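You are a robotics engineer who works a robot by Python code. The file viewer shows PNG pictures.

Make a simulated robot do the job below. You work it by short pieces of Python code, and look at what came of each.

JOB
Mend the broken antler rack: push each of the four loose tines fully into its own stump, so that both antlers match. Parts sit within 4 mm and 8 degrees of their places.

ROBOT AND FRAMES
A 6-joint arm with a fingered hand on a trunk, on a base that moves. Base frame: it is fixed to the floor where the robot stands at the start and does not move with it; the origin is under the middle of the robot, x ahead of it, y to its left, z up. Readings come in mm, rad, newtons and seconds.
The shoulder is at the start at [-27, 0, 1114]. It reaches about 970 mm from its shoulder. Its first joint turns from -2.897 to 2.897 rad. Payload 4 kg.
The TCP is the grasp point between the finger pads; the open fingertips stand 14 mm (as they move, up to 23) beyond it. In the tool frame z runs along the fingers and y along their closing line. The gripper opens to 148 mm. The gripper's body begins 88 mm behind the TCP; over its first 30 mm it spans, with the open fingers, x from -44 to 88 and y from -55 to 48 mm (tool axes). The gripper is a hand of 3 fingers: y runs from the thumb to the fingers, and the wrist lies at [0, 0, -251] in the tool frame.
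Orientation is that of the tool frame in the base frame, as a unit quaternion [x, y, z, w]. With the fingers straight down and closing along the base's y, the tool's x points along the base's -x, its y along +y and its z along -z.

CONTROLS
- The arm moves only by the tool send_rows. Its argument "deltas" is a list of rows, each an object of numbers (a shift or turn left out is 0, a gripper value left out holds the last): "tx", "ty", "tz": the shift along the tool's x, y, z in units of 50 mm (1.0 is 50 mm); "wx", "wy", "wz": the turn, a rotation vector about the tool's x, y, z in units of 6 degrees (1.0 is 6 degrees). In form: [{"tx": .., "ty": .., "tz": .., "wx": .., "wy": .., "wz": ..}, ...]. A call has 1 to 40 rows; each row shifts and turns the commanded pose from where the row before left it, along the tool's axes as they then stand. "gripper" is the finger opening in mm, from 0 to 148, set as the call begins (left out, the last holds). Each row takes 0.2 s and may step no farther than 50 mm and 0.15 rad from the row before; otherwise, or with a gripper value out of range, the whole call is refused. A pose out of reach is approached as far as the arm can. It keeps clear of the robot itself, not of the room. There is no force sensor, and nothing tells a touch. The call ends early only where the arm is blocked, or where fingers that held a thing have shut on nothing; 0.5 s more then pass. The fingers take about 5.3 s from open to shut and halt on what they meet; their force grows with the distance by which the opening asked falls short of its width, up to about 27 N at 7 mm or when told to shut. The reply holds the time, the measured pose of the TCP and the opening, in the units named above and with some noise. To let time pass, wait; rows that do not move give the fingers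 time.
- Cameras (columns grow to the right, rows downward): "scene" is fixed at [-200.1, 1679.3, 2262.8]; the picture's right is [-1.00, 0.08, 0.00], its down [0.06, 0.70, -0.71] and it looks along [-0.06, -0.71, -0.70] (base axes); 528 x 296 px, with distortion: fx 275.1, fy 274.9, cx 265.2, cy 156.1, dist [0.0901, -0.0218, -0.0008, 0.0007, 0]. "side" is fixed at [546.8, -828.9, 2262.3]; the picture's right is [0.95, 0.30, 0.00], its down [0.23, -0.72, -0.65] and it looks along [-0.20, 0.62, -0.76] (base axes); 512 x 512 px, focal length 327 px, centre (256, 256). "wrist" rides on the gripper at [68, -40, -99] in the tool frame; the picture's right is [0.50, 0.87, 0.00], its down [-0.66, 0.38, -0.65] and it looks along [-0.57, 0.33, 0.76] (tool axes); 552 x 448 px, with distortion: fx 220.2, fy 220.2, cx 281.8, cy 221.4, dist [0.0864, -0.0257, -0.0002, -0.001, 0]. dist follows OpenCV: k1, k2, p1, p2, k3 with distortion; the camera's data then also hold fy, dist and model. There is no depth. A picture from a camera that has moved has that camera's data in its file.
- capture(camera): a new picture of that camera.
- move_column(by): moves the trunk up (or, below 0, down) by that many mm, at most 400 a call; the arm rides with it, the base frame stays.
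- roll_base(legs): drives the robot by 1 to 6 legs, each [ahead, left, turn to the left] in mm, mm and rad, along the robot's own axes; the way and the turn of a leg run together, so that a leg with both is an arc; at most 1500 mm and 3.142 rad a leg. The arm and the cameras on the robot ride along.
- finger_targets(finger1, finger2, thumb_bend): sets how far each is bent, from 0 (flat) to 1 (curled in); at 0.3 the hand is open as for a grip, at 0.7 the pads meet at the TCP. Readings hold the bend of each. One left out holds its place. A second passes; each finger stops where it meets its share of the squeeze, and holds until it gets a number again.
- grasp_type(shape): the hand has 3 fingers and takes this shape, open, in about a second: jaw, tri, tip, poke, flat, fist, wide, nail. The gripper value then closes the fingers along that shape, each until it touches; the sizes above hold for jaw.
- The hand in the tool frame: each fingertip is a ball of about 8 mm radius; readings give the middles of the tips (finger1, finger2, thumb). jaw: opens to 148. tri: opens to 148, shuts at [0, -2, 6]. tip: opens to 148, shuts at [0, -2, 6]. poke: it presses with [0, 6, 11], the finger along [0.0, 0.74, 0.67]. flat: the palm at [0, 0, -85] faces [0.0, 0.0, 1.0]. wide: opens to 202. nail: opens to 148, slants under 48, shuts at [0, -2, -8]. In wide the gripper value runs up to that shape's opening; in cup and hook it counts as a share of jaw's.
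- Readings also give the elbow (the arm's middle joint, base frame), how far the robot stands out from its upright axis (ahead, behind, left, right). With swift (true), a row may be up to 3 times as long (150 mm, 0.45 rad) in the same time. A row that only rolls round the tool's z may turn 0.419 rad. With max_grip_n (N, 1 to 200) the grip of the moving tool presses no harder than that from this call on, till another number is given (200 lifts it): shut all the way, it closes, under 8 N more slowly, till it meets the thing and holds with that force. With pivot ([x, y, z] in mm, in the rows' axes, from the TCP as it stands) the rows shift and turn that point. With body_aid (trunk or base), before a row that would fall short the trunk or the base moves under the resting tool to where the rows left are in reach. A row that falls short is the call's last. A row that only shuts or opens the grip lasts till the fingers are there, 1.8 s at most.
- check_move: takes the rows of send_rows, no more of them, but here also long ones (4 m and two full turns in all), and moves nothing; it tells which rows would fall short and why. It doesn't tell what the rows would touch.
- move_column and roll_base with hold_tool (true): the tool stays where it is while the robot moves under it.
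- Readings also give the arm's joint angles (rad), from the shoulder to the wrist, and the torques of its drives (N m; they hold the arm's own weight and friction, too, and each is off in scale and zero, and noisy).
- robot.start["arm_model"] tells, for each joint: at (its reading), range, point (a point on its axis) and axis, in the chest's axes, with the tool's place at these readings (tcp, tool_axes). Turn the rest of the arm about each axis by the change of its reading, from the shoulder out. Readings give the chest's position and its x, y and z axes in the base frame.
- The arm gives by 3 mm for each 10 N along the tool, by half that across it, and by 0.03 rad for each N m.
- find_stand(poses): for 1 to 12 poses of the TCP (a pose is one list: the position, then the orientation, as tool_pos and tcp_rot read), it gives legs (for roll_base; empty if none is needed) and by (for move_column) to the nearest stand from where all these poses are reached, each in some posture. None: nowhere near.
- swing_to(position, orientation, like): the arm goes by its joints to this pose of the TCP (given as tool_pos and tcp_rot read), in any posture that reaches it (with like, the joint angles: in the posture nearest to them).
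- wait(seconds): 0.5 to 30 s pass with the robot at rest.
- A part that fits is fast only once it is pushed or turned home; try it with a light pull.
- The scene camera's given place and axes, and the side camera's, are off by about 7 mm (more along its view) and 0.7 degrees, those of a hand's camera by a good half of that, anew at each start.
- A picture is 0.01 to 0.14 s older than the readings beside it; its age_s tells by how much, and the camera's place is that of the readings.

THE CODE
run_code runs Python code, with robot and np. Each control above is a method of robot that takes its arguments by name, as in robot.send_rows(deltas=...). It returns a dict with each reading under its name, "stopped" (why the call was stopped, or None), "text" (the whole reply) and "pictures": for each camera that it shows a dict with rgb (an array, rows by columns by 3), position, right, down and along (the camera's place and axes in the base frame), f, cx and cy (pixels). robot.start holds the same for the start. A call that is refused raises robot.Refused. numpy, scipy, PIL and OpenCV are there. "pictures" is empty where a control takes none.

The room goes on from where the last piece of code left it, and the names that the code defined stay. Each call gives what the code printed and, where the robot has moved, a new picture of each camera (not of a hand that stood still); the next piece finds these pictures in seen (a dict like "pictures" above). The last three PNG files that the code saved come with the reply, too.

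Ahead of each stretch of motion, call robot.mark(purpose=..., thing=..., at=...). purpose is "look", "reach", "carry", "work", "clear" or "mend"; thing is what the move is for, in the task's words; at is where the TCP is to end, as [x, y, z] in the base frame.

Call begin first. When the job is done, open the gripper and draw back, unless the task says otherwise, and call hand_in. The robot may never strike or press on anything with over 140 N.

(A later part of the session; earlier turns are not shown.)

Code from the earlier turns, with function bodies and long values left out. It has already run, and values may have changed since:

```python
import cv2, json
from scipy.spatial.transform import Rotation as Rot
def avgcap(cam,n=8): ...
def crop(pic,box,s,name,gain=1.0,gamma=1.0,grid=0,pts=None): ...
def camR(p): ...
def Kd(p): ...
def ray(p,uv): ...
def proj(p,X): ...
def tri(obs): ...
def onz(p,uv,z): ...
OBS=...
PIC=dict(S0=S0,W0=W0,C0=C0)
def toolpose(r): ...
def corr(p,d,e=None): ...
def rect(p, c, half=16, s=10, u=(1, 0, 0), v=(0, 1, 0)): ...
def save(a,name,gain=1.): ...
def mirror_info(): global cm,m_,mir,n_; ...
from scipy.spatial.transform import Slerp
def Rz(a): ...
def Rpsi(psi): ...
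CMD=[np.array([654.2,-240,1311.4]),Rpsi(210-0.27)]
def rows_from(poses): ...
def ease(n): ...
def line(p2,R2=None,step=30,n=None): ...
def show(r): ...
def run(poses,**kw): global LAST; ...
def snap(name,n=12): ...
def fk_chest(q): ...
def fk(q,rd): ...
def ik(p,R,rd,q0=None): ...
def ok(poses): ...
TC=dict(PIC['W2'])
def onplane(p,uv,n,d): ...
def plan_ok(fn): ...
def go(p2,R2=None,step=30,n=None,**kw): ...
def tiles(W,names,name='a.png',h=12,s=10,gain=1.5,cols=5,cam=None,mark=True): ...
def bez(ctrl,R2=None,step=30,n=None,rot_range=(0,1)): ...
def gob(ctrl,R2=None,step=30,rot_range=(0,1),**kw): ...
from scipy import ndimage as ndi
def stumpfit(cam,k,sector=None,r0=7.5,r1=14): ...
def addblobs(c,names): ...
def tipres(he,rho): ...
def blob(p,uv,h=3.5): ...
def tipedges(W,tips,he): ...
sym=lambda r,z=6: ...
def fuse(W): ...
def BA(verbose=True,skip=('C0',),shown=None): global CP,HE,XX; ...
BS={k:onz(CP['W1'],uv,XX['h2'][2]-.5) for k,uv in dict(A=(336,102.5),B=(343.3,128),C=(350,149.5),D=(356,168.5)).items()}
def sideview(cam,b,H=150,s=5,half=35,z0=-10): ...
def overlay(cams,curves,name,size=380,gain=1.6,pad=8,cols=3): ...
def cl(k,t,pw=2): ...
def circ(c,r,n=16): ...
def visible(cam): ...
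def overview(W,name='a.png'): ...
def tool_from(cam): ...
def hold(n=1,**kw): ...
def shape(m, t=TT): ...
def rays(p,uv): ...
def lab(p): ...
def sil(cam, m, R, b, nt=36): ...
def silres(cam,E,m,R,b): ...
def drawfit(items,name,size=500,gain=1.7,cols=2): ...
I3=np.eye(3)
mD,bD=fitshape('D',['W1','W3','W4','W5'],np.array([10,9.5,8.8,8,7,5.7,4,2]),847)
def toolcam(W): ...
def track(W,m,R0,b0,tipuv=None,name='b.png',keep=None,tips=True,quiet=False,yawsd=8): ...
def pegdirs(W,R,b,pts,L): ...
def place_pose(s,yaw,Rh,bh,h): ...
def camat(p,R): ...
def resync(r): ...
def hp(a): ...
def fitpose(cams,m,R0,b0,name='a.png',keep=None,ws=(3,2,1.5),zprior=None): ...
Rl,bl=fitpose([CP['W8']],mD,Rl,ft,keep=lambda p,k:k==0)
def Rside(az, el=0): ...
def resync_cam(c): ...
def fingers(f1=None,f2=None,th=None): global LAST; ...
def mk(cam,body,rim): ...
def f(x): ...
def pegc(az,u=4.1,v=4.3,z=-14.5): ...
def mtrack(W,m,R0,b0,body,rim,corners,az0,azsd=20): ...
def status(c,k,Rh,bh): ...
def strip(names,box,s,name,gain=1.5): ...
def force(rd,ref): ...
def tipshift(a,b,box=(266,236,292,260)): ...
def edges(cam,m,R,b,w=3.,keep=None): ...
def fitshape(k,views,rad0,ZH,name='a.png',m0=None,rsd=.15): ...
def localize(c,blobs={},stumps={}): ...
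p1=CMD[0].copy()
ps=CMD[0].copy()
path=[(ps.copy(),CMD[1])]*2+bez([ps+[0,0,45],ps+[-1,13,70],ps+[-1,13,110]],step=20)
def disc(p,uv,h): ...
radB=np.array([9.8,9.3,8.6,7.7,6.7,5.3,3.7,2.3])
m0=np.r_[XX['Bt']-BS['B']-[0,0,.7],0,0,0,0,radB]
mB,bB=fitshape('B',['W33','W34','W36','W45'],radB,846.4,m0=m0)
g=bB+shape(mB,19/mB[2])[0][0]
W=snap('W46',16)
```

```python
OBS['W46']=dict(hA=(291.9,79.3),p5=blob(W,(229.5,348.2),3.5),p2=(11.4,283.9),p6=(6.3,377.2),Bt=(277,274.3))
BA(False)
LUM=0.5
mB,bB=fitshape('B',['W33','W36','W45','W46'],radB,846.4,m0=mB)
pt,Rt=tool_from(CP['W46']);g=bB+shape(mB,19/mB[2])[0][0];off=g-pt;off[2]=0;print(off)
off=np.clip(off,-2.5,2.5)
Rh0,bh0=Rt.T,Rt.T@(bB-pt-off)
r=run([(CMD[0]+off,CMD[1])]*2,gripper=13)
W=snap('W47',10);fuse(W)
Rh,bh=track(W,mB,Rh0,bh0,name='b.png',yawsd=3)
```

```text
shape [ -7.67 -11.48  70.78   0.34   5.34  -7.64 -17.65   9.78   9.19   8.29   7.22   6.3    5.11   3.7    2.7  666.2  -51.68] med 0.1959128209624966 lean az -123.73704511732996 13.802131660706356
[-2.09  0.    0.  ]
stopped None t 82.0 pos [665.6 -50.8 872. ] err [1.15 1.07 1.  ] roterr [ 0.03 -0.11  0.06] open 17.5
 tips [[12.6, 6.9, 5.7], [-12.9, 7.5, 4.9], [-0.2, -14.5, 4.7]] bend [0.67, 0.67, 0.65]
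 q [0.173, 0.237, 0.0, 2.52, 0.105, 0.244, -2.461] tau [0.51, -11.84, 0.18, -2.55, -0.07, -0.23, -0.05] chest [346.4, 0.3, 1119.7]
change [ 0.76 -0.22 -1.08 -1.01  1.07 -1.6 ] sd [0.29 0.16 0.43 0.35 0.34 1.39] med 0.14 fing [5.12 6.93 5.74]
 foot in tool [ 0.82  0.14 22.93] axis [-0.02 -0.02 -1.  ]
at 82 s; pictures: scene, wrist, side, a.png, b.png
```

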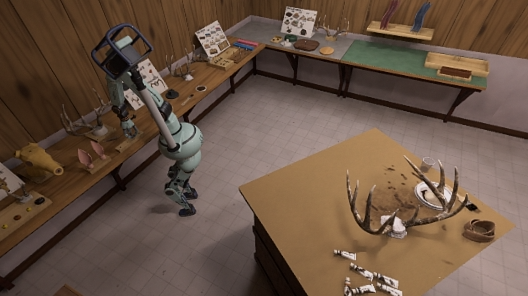

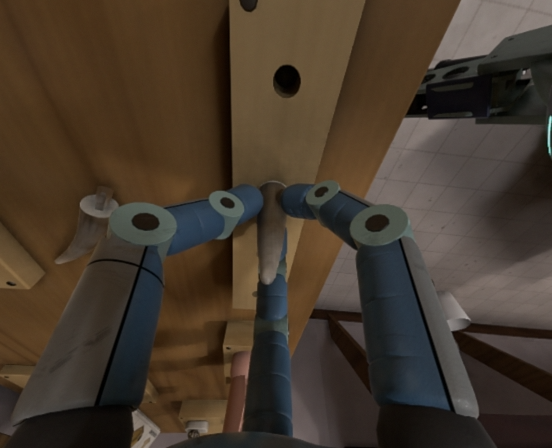

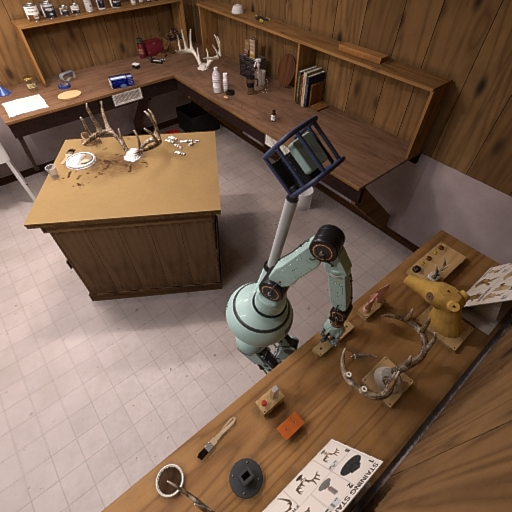

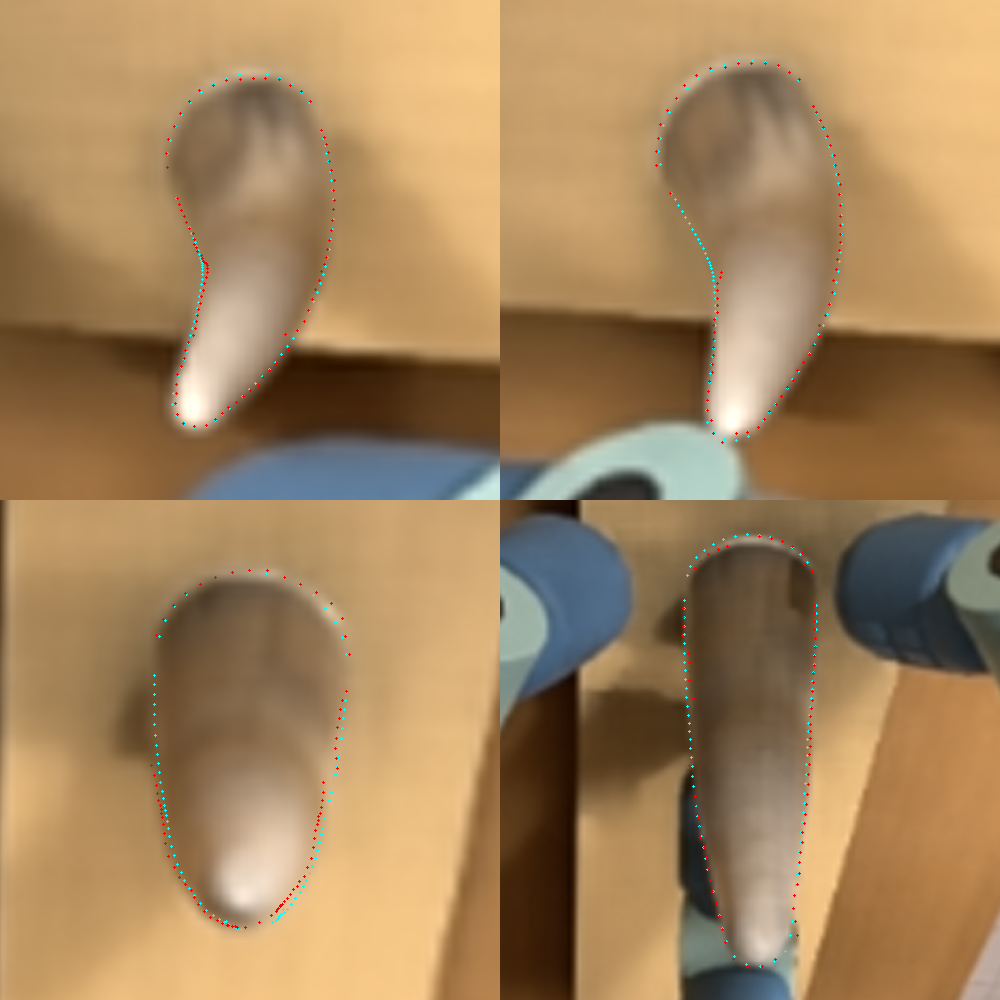

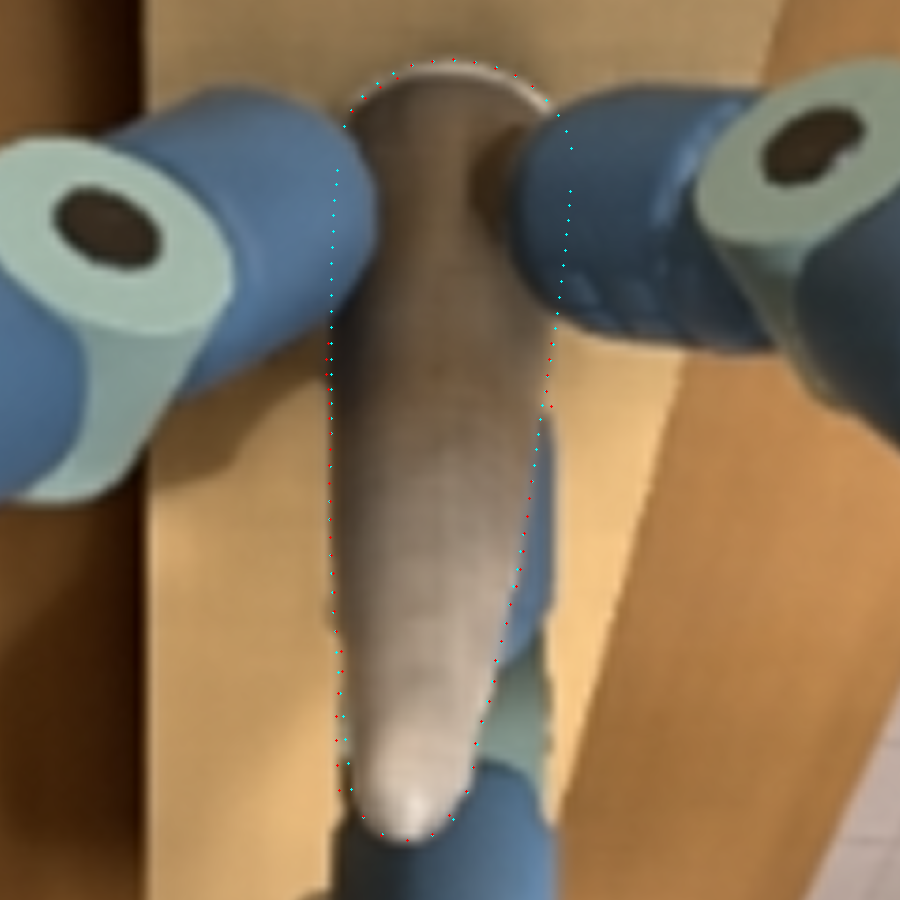

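```python
robot.mark(purpose="carry",thing="loose tine (second shortest)",at=[744,-265,1097])
p0=CMD[0].copy()
r=run(plan_ok(lambda i:[(p0+[0,0,z],CMD[1]) for z in (4,10,18,28,40,52)]))
W=snap('W48',24);fuse(W)
Rh,bh=track(W,mB,Rh,bh,name='a.png',yawsd=3)
azB=147+165
crop(W,(256,166,292,196),28,'b.png',gain=1.6,grid=5,pts=proj(toolcam(W),pegc(azB)@Rh.T+bh))
print(proj(toolcam(W),pegc(azB)@Rh.T+bh))
```

```text
stopped None t 83.8 pos [665.8 -52.7 923.3] err [ 1.35 -0.83  0.3 ] roterr [ 0.03 -0.11  0.06] open 17.0
 tips [[11.7, 7.3, 4.5], [-12.9, 7.5, 4.9], [-0.2, -14.5, 4.7]] bend [0.67, 0.67, 0.66]
 q [0.18, 0.07, 0.0, 2.503, 0.063, 0.429, -2.424] tau [0.07, -10.27, -0.19, -4.0, -0.04, -0.15, 0.0] chest [346.5, 0.3, 1119.7]
change [-0.5   0.34  0.03  0.83  0.06 -1.68] sd [0.35 0.16 0.46 0.36 0.42 1.59] med 0.17 fing [4.92 6.35 6.04]
 foot in tool [ 0.34  0.22 22.97] axis [-0.02 -0.   -1.  ]
[[266.29 185.18]
 [270.15 174.72]
 [280.51 181.57]
 [278.74 185.85]]
at 84 s; pictures: scene, wrist, side, a.png, b.png
```

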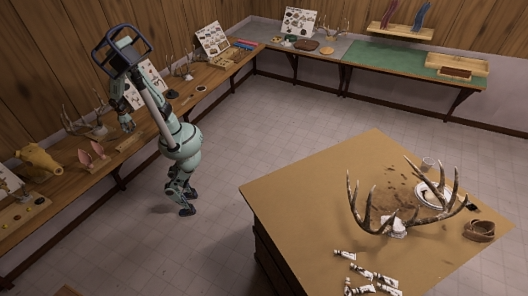

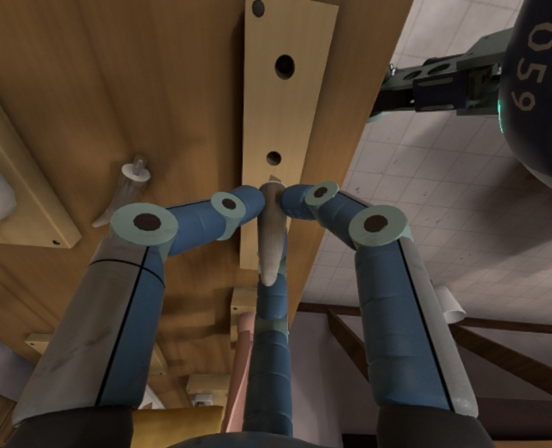

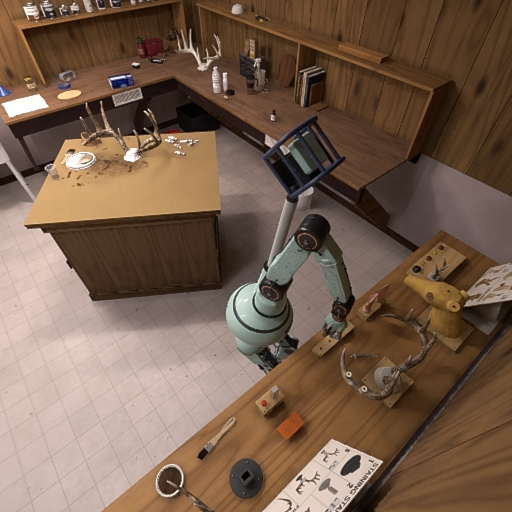

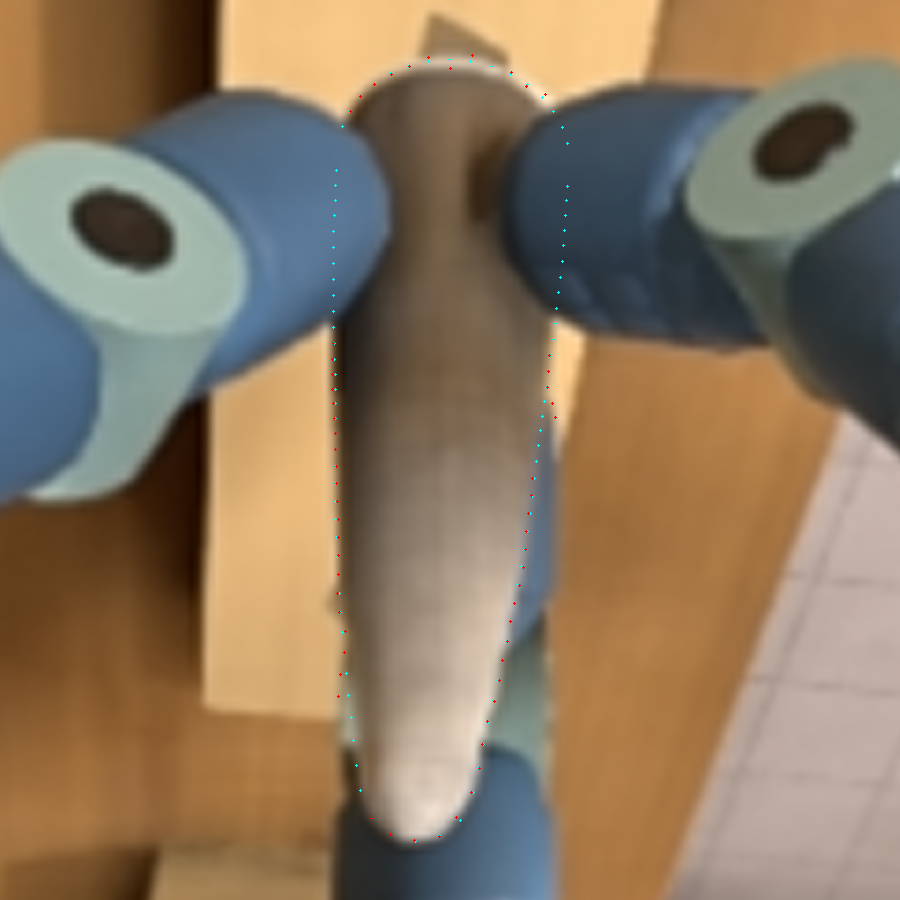

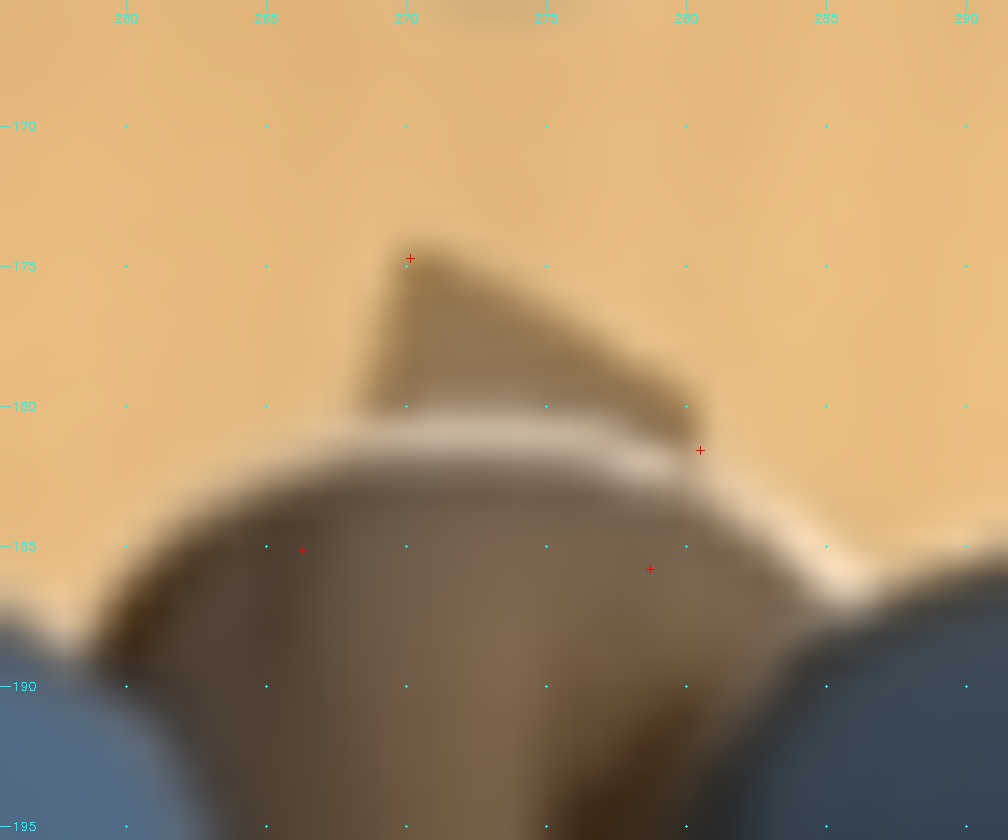

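```python
for c in OBS:
    if 'Bt' in OBS[c]: OBS[c]['xB']=OBS[c].pop('Bt')
XX.pop('Bt')
yawB=-170.5
pe,Re=place_pose(XX['s4'],yawB,Rh,bh,45)
print(np.degrees(Rot.from_matrix(Re@CMD[1].T).as_rotvec()))
path=plan_ok(lambda i:bez([[665,-52,1090],[700,-140,1150],pe],Re,n=23+i))
obst=np.array([XX['e1'],[705,-180,1010],[705,-215,1008],[722,-250,1005]])
print([(int(p[2]),int(np.linalg.norm(obst-(p+R@(bh-18*Rh[:,2])),axis=1).min())) for p,R in path])
assert Rot.from_matrix(Re@CMD[1].T).as_rotvec()[2]<0
robot.mark(purpose="carry",thing="loose tine (second shortest)",at=pe.tolist())
r=run(path)
W=snap('W49',20);fuse(W)
if not r['stopped']:
    print(tipshift('W48','W49',(260,265,280,287)))
tiles(W,list(XX),'b.png',h=20,s=6,gain=1.2)
crop(W,(250,145,300,195),20,'c.png',gain=1.5,grid=5)
```

```text
[  -1.53   -0.91 -173.66]
[(928, 169), (940, 161), (957, 149), (974, 137), (990, 125), (1007, 114), (1023, 104), (1039, 94), (1054, 85), (1068, 77), (1081, 70), (1092, 65), (1101, 61), (1108, 60), (1112, 61), (1114, 64), (1115, 65), (1113, 68), (1111, 66), (1107, 64), (1102, 58), (1098, 56), (1096, 56)]
stopped None t 88.8 pos [ 744.9 -266.7 1097.1] err [ 1.18 -1.38  0.95] roterr [ 0.29 -0.01 -0.12] open 17.0
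 tips [[11.7, 7.3, 4.5], [-12.9, 7.5, 4.9], [-0.2, -14.5, 4.7]] bend [0.67, 0.67, 0.66]
 q [0.661, 0.141, 0.0, 1.778, 0.08, 1.119, 0.157] tau [0.77, -14.62, -0.01, -6.58, -0.09, -0.27, 0.02] chest [346.3, 0.1, 1119.7]
[20.   -1.8   0.64]
at 89 s; pictures: scene, wrist, side, b.png, c.png
```

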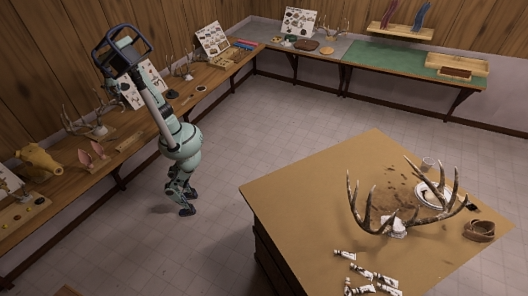

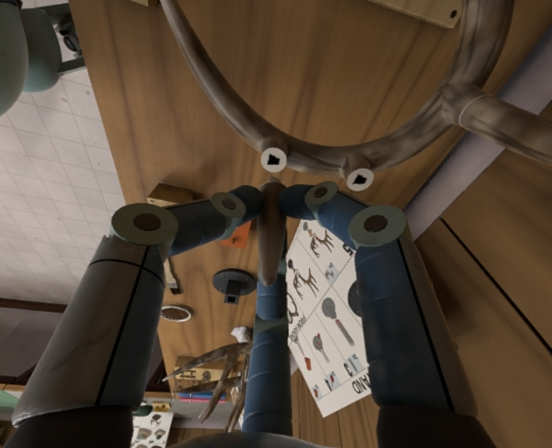

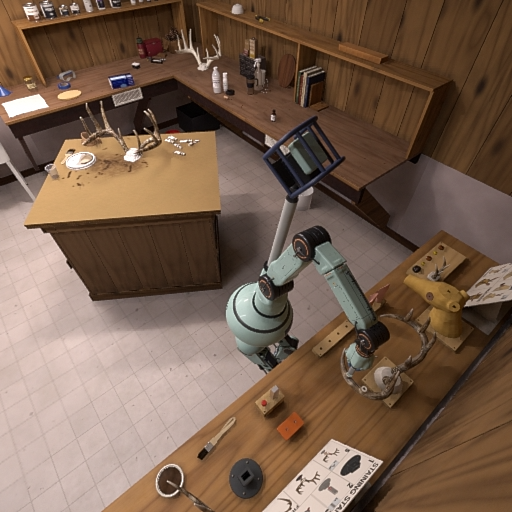

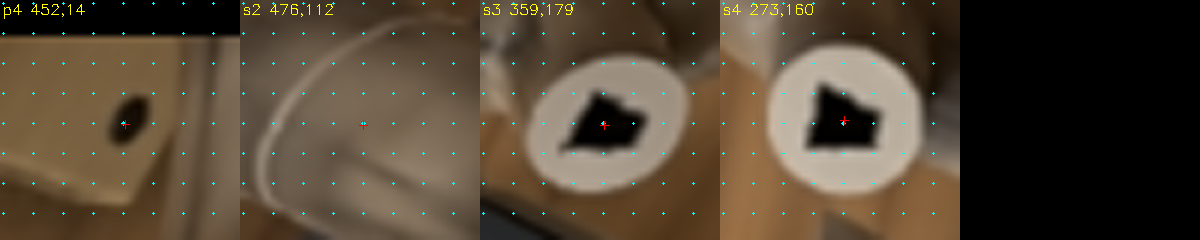

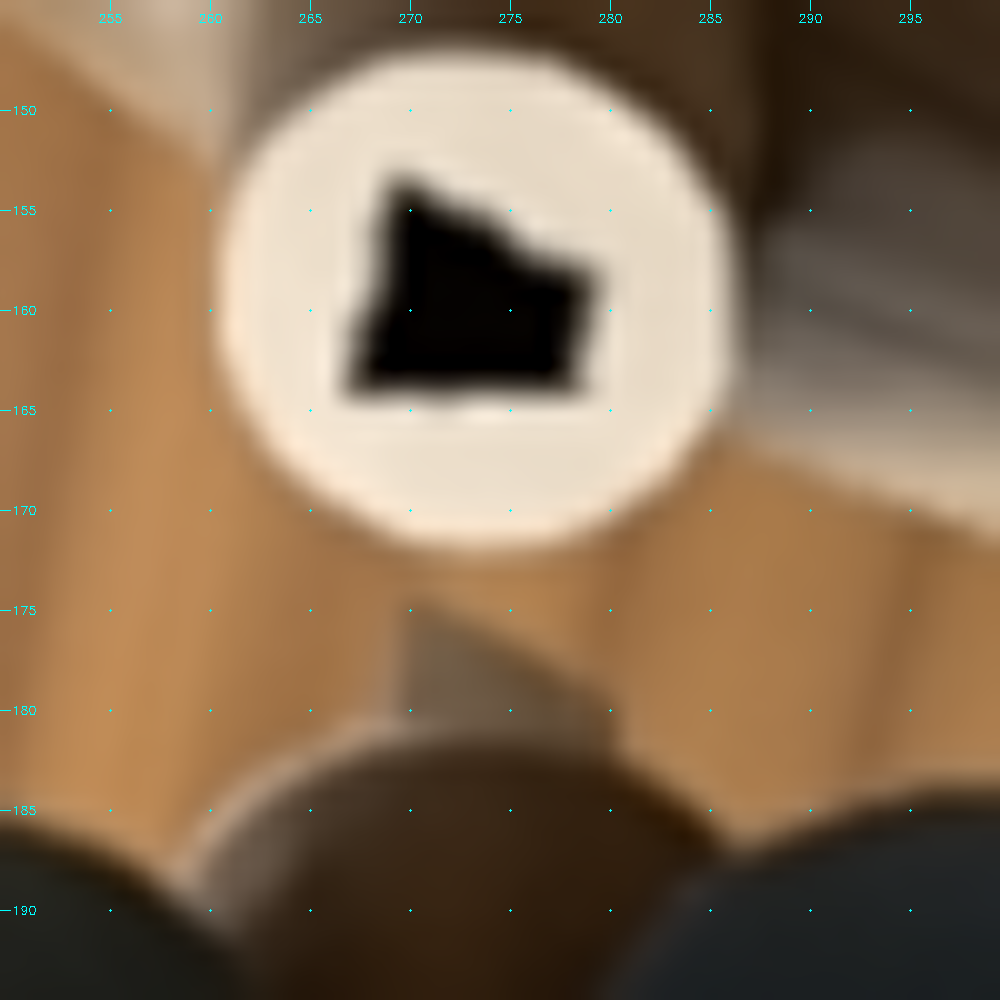

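```python
OBS['W49']=dict(p4=blob(W,(452.9,13.4),5.5));addblobs('W49',['s3','s4'])
BA(False);print(XX['s4'],XX['s3'])
bh=bh+0.5*np.array([.866,-.5,0])
status('W49','s4',Rh,bh);resync_cam('W49')
yawB=-168.3
pe,Re=place_pose(XX['s4'],yawB,Rh,bh,19)
r=go(pe,Re,n=3)
W=snap('W50',20);fuse(W)
cam=localize('W50',dict(p4=5.5),dict(s3=None,s4=(-10,160)))
status('W50','s4',Rh,bh)
crop(W,(250,155,300,200),20,'c.png',gain=1.5,grid=5)
```

```text
W49 s3 rad 10.53 e 0.08 [0.33 0.29]
W49 s4 rad 10.16 e 0.06 [0.08 0.43]
[ 743.68 -265.55 1028.31] [ 804.82 -303.76 1029.35]
foot rel [ 1.37 -1.03 45.  ] peg end rel [ 1.36 -0.95 27.5 ] axis [ 0. -0.  1.] yaw -170.75772630074744
cmd err [ 1.19 -1.63  0.14] [ 0.24  0.04 -0.26]
stopped None t 89.9 pos [ 745.3 -265.7 1070. ] err [ 1.77  0.13 -0.29] roterr [-0.03  0.25  0.41] open 17.0
 tips [[11.7, 7.3, 4.5], [-12.9, 7.5, 4.9], [-0.2, -14.5, 4.7]] bend [0.67, 0.67, 0.66]
 q [0.651, 0.162, 0.0, 1.829, 0.075, 1.045, 0.117] tau [1.84, -14.75, -0.14, -6.61, 0.02, -0.24, -0.02] chest [346.4, 0.3, 1119.7]
s3 rad 10.369142120403462 e 0.6955896131979458 [ 0.66 -0.23]
s4 rad 9.951741772354213 e 0.04663188194193246 [ 0.51 -0.42]
[-0.35 -0.2  -0.15] [ 0.01  0.19  0.07 -0.48 -0.15  0.34]
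foot rel [ 0.89  0.36 18.83] peg end rel [0.83 0.35 1.33] axis [0. 0. 1.] yaw -168.01948834023023
at 90 s; pictures: scene, wrist, side, c.png
```

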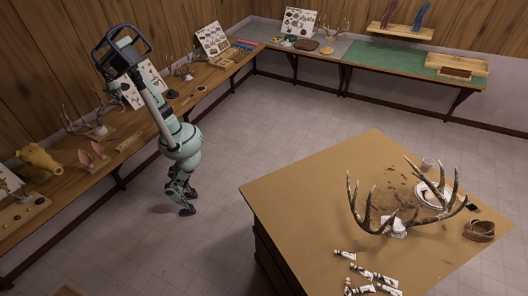

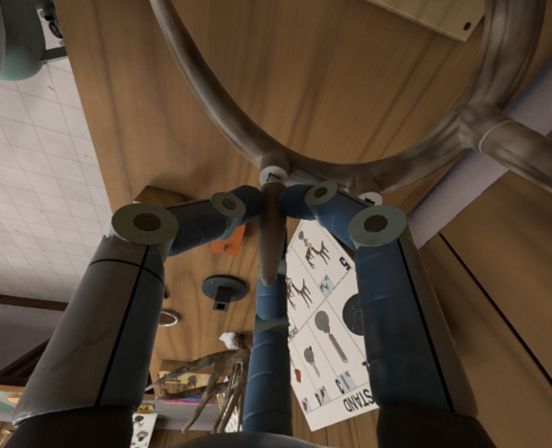

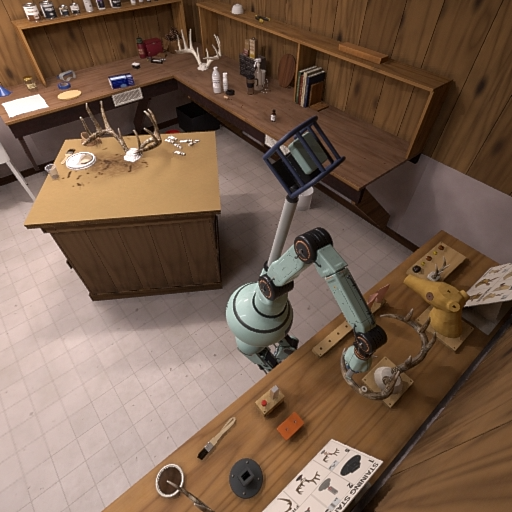

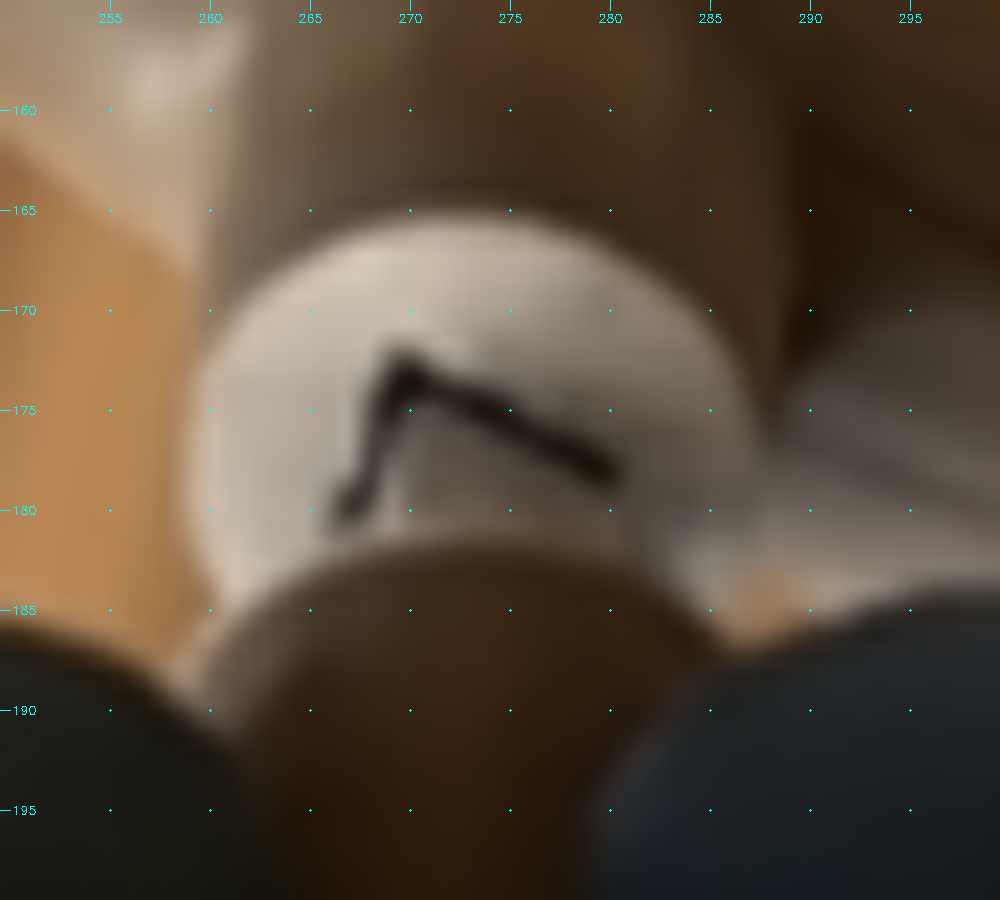

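```python
p0=CMD[0].copy()+[-0.7,-0.35,0]
robot.mark(purpose="work",thing="loose tine (second shortest)",at=(p0-[0,0,18]).tolist())
r=run([(p0-[0,0,z],CMD[1]) for z in (0.5,2,4,7,10)])
W=snap('W51',10);fuse(W);F=force(r,PIC['W50']['read']);print(F)
names=['W50','W51']
if F[2]<3.5:
    r=run([(p0-[0,0,z],CMD[1]) for z in (14,18,21,24,25)])
    W=snap('W52',10);fuse(W);F=force(r,PIC['W50']['read']);print(F);names.append('W52')
strip(names,(248,155,298,290),7,'a.png',1.8)
```

```text
stopped None t 91.4 pos [ 744.3 -265.6 1059.6] err [ 1.47  0.58 -0.69] roterr [-0.1   0.1   0.16] open 16.7
 tips [[11.7, 7.3, 4.5], [-12.9, 7.5, 4.9], [-0.2, -14.5, 4.7]] bend [0.67, 0.67, 0.66]
 q [0.649, 0.173, 0.0, 1.848, 0.077, 1.016, 0.117] tau [1.68, -14.45, 0.12, -6.01, -0.18, -0.17, -0.04] chest [346.4, 0.3, 1119.7]
[ 0.58 -0.5   0.7 ]
stopped None t 92.9 pos [ 743.8 -264.7 1050.5] err [0.97 1.48 5.21] roterr [-0.22 -0.2   0.16] open 17.6
 tips [[11.7, 7.3, 4.5], [-11.8, 7.4, 4.3], [-0.5, -12.7, 4.1]] bend [0.67, 0.67, 0.66]
 q [0.648, 0.18, 0.0, 1.864, 0.079, 0.988, 0.115] tau [1.88, -6.59, -0.02, -0.7, -0.6, 0.04, -0.05] chest [346.5, -0.2, 1117.2]
[ 2.    0.84 17.73]
at 93 s; pictures: scene, wrist, side, a.png
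```

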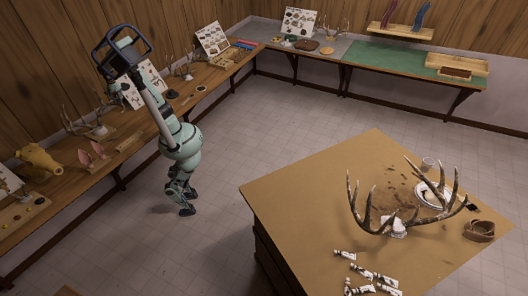

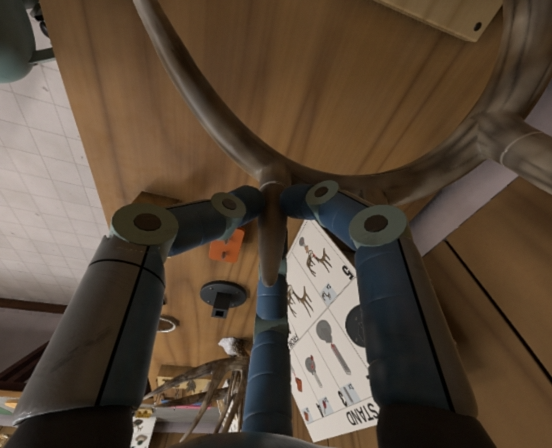

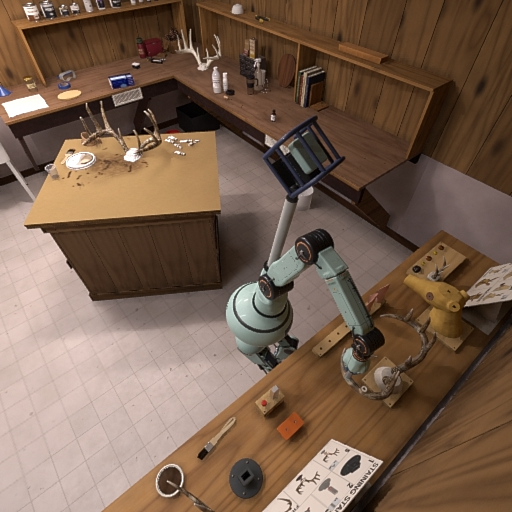

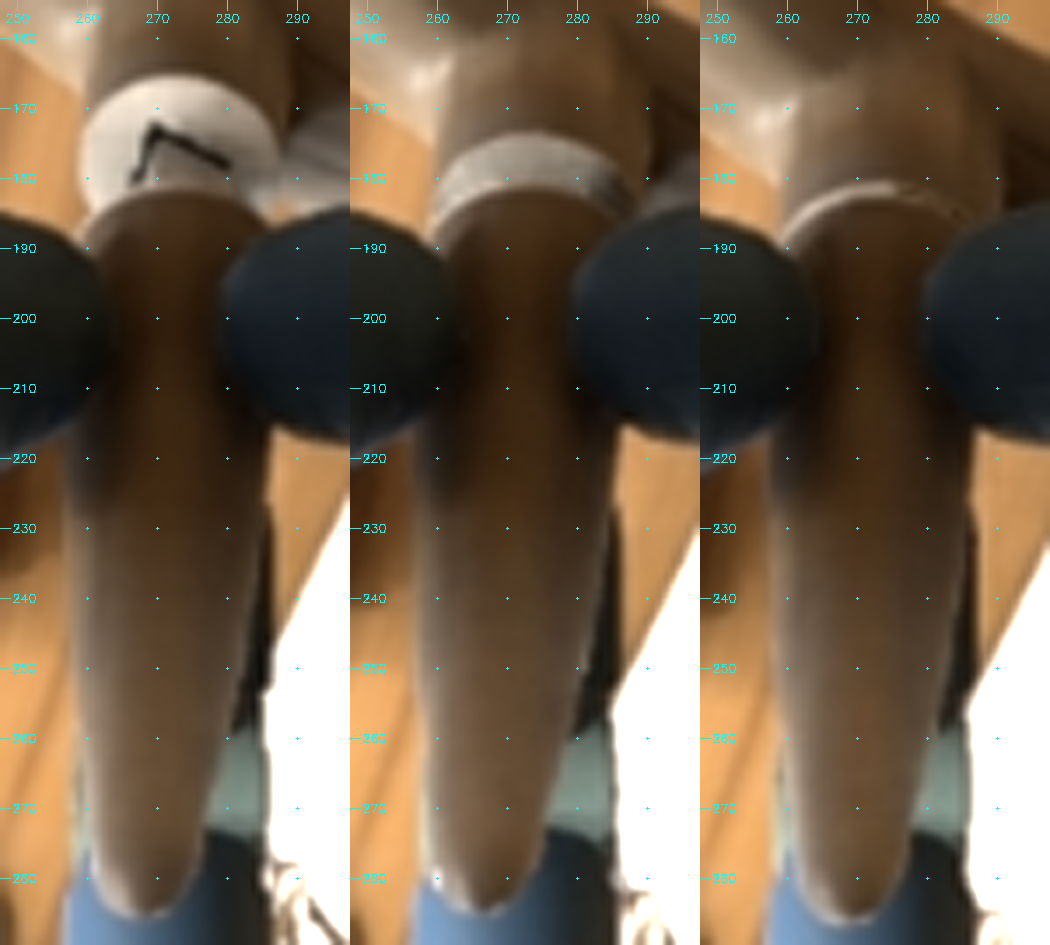

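```python
ps=p0-[0,0,19.5]
robot.mark(purpose="clear",thing="loose tine (second shortest)",at=(ps+[2,6,80]).tolist())
r=run([(p0-[0,0,22],CMD[1]),(ps,CMD[1])])
path=[(ps.copy(),CMD[1])]*2+bez([ps+[0,0,40],ps+[2,6,80]],step=20)
r=run(plan_ok(lambda i:path),gripper=46)
W=snap('W53',16);fuse(W)
strip(['W53'],(240,110,310,190),10,'b.png',1.8)
localize('W48',dict(p2=4.5,p5=3.5,hA=14))
localize('W47',dict(p2=5,p5=3.5))
LUM=0.5
Rl2,bl2=fitpose([CP[c] for c in ('W8','W9','W10','W32','W33','W48')],mD,Rl,bl,keep=lambda p,k:k==0,ws=(3,2,1.5))
drawfit([(CP[c],(np.zeros((1,2)),),mD,Rl2,bl2) for c in ('W8','W9','W10','W32','W33','W48','W47','W45','W12')],'a.png',size=380,cols=3)
C,rr=shape(mD,np.linspace(0,1,11));print(np.c_[C@Rl2.T+bl2,rr,(C@Rl2.T+bl2)[:,2]-rr]);print('axis',Rl2[:,2],'lean',Rl2@np.r_[mD[:2],0]/20.5)
```

```text
stopped None t 93.6 pos [ 744.  -264.8 1051. ] err [1.17 1.38 0.21] roterr [-0.12 -0.16  0.16] open 18.0
 tips [[11.4, 7.1, 3.7], [-11.8, 7.4, 4.3], [-0.5, -12.7, 4.1]] bend [0.68, 0.67, 0.66]
 q [0.648, 0.18, 0.0, 1.861, 0.077, 0.995, 0.119] tau [1.46, -11.72, 0.0, -4.12, -0.27, -0.24, -0.03] chest [346.0, -1.0, 1117.8]
stopped None t 96.6 pos [ 745.6 -260.5 1129.5] err [ 0.77 -0.32 -1.29] roterr [-0.14  0.2   0.26] open 46.7
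 tips [[27.4, 15.8, 6.3], [-26.4, 14.6, 5.2], [-0.2, -31.2, 5.6]] bend [0.58, 0.58, 0.57]
 q [0.651, 0.099, 0.0, 1.731, 0.07, 1.203, 0.129] tau [1.18, -12.83, 0.06, -7.04, 0.04, -0.15, -0.1] chest [346.2, -1.2, 1117.9]
blob moved [ 56.6  241.53] [ 54.73 242.04]
blob moved [286.09  65.17] [284.86  66.54]
[-0.65 -0.34 -0.4 ] [ 1.03  0.29 -0.88  0.54 -0.14 -0.59]
blob moved [ 11.56 282.25] [  6.53 292.64]
blob moved [228.27 346.83] [224.54 370.7 ]
[ 0.18 -2.14 -9.21] [ -3.03  12.37   3.65 -20.94]
[-1.41 -1.    1.55 -6.43 -3.    0.93] [0.23 0.19 0.2  1.66 0.6  0.18]
[[788.62 -84.76 831.07   9.96 821.1 ]
 [797.65 -79.71 830.55   9.63 820.92]
 [806.74 -74.78 830.02   9.27 820.75]
 [815.99 -70.13 829.47   8.86 820.62]
 [825.47 -65.89 828.9    8.25 820.65]
 [835.24 -62.17 828.29   7.64 820.65]
 [845.33 -59.03 827.61   7.01 820.6 ]
 [855.74 -56.49 826.86   6.01 820.85]
 [866.48 -54.54 825.99   4.93 821.06]
 [877.52 -53.14 824.99   3.79 821.19]
 [888.82 -52.21 823.81   2.24 821.57]]
axis [ 0.87  0.49 -0.05] lean [ 0.48 -0.87 -0.1 ]
at 97 s; pictures: scene, wrist, side, b.png, a.png
```

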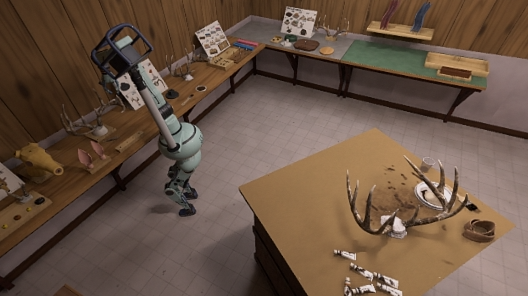

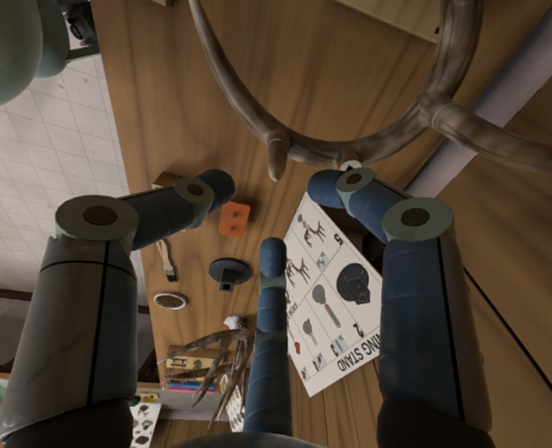

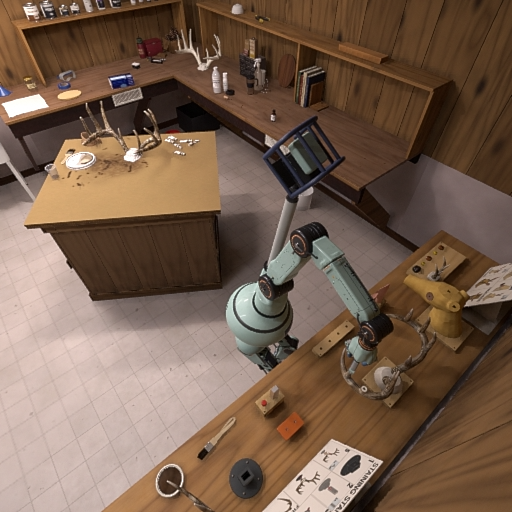

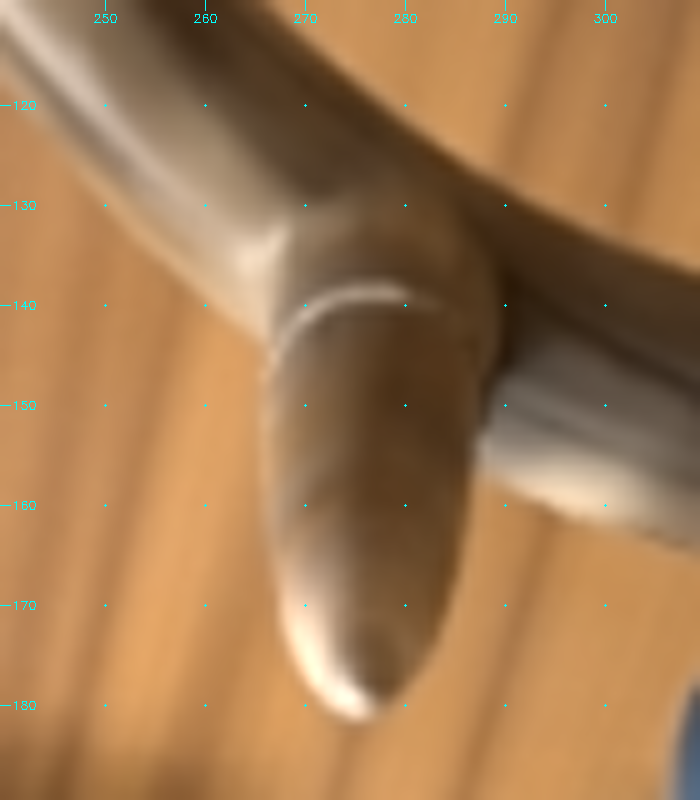

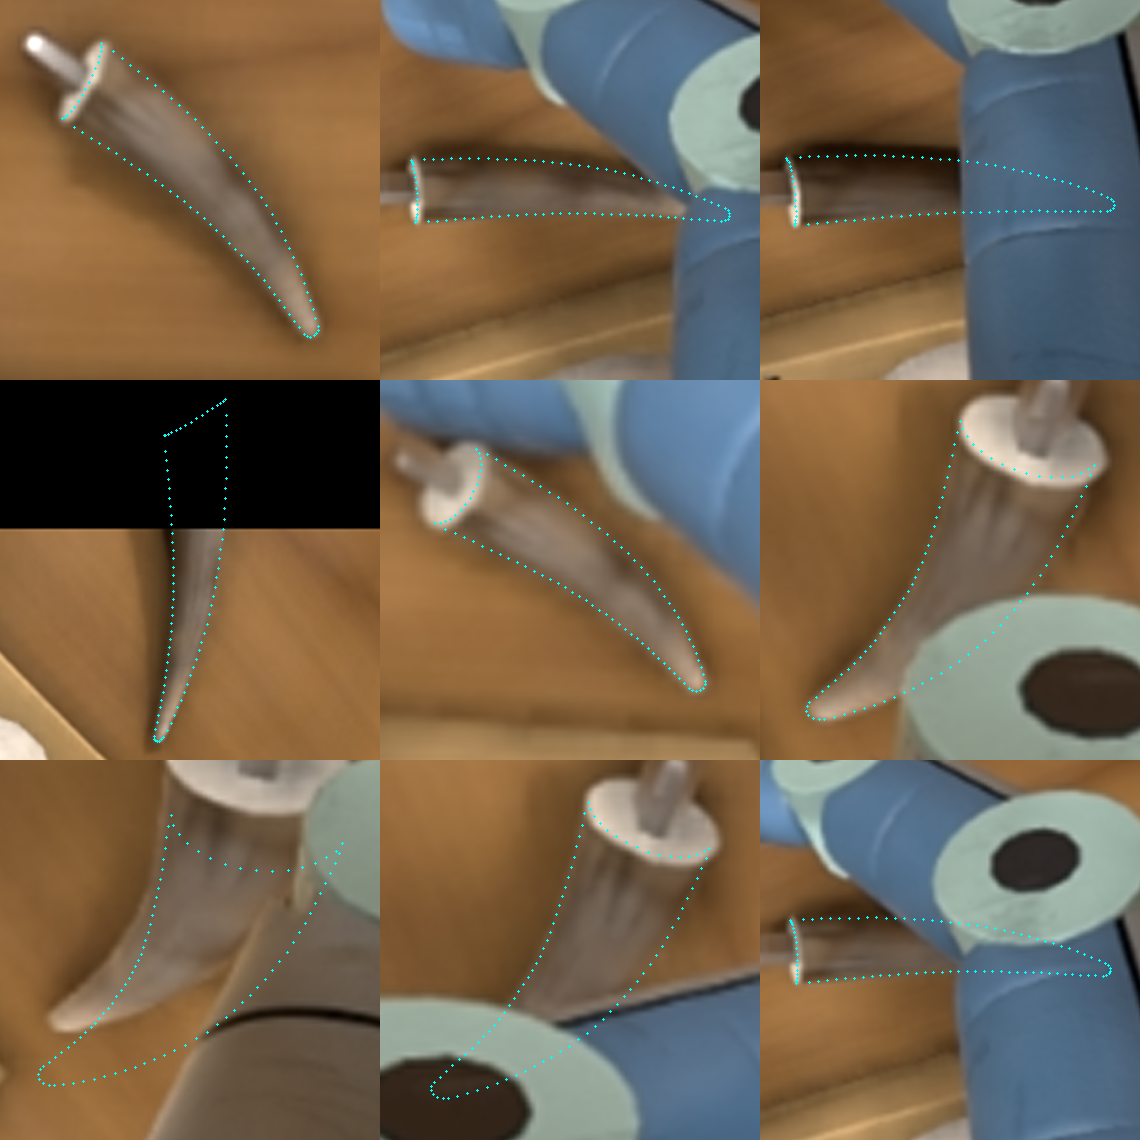

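```python
T=corr(TC,HE)
for uv in [(123,217),(210,195),(82,217),(157,217),(191,195),(229,195)]: print(uv,onplane(T,uv,[1,0,0],9.5))
# red button block
print('button',tri([(CP['S0'],(264,403)),(CP['W0'],(156.5,121))]))
print('switch top',tri([(CP['S0'],(275,389)),(CP['W0'],(168,152))]))
for uv in [(142,113),(171,97),(204,146),(181,157)]: print(onz(CP['W0'],uv,865))
Cw=lambda t:shape(mD,t)[0]@Rl2.T+bl2
a,gm,b=Cw([.27,.45,.63]);xd=b-a;xd[2]=0;xd/=np.linalg.norm(xd);zd=np.array([0,0,-1.]);yd=np.cross(zd,xd);Rp=np.array([xd,yd,zd]).T
pp=gm+5.7*yd;pp[2]=820.8+14.3;print(pp,np.degrees(np.arctan2(xd[1],xd[0])))
RhS,bhS=Rp.T@Rl2,Rp.T@(bl2-pp);print(RhS[:,2],bhS)
def side_pose(az,RhS,bhS,h):
    R=Rside(az);ax=R@RhS[:,2];Q=Rot.align_vectors([[0,0,1]],[ax])[0].as_matrix();R=Q@R
    return XX['hA']+[0,0,h]-R@bhS,R
for az in (215,225,235):
    p,R=side_pose(az,RhS,bhS,2);print(az,p,'wrist',p-251*R[:,2])
    pa=np.array([690,-60,940.]);q=ik(pa,Rp,LAST,[0,0,0,2,0,1,1]);sl=Slerp([0,1],Rot.from_matrix([Rp,R]));qs=[]
    for u in np.linspace(0,1,20): q=ik(pa*(1-u)+u*(p+[0,0,40]),sl(u).as_matrix(),LAST,q);qs.append(q)
    print(np.min(qs,0),np.max(qs,0),ik(p,R,LAST,q))
    print(ok([(pp+[0,0,250],Rp),(pp,Rp),(pp+[0,0,60],Rp),(pa,Rp),(p+[0,0,40],R),(p,R)]))
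```

```text
(123, 217) [  9.5  -53.38 -41.66]
(210, 195) [  9.5  -34.   -15.35]
(82, 217) [  9.5  -60.69 -46.11]
(157, 217) [  9.5  -45.98 -37.16]
(191, 195) [  9.5  -40.37 -20.17]
(229, 195) [  9.5  -26.64  -9.79]
button (array([ 457.09, -424.88,  883.05]), array([[-0.33,  0.17],
       [ 0.05,  0.16]]))
switch top (array([ 484.95, -377.88,  933.97]), array([[-0.93,  0.63],
       [ 0.2 ,  0.51]]))
[ 465.24 -459.57  865.  ]
[ 400.05 -412.81  865.  ]
[ 467.46 -323.31  865.  ]
[ 525.21 -363.99  865.  ]
[832.33 -69.3  835.1 ] 20.656361831003274
[ 0.99 -0.15  0.05] [-46.35  -0.95   4.03]
215 [ 632.9  -112.13  893.32] wrist [ 427.02 -255.15  880.75]
[ 0.19  0.01 -0.    2.41  0.05  0.38 -1.82] [1.27 1.04 0.   2.72 1.57 1.63 0.97] [ 1.25  1.17 -0.    2.35  1.24  1.62 -1.87]
would fall short: row 5, 6 (row 5: joint 3 at its end (1 is at the shoulder); short by 66.0 mm and 1.361 rad; another posture of the arm reaches the last pose; with body_aid the robot looks for a place from which the rows are in reach)
225 [ 634.65 -112.11  893.32] wrist [ 456.73 -288.7   880.75]
[ 0.19  0.02 -0.    2.33  0.05  0.42 -1.7 ] [1.21 1.01 0.   2.66 1.43 1.64 0.97] [ 1.19  1.13  0.    2.25  1.13  1.62 -1.75]
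would fall short: row 5, 6 (row 5: joint 3 at its end (1 is at the shoulder); short by 63.0 mm and 1.326 rad; another posture of the arm reaches the last pose; with body_aid the robot looks for a place from which the rows are in reach)
235 [ 636.37 -111.78  893.32] wrist [ 491.82 -316.59  880.75]
[ 0.19  0.03 -0.    2.23  0.05  0.44 -1.61] [1.15 0.99 0.   2.6  1.3  1.66 0.97] [ 1.13  1.11  0.    2.16  1.03  1.64 -1.64]
would fall short: row 5 (row 5: joint 3 at its end (1 is at the shoulder); short by 58.0 mm and 1.274 rad; another posture of the arm reaches the last pose; with body_aid the robot looks for a place from which the rows are in reach)
at 97 s; pictures: scene, wrist, side
```

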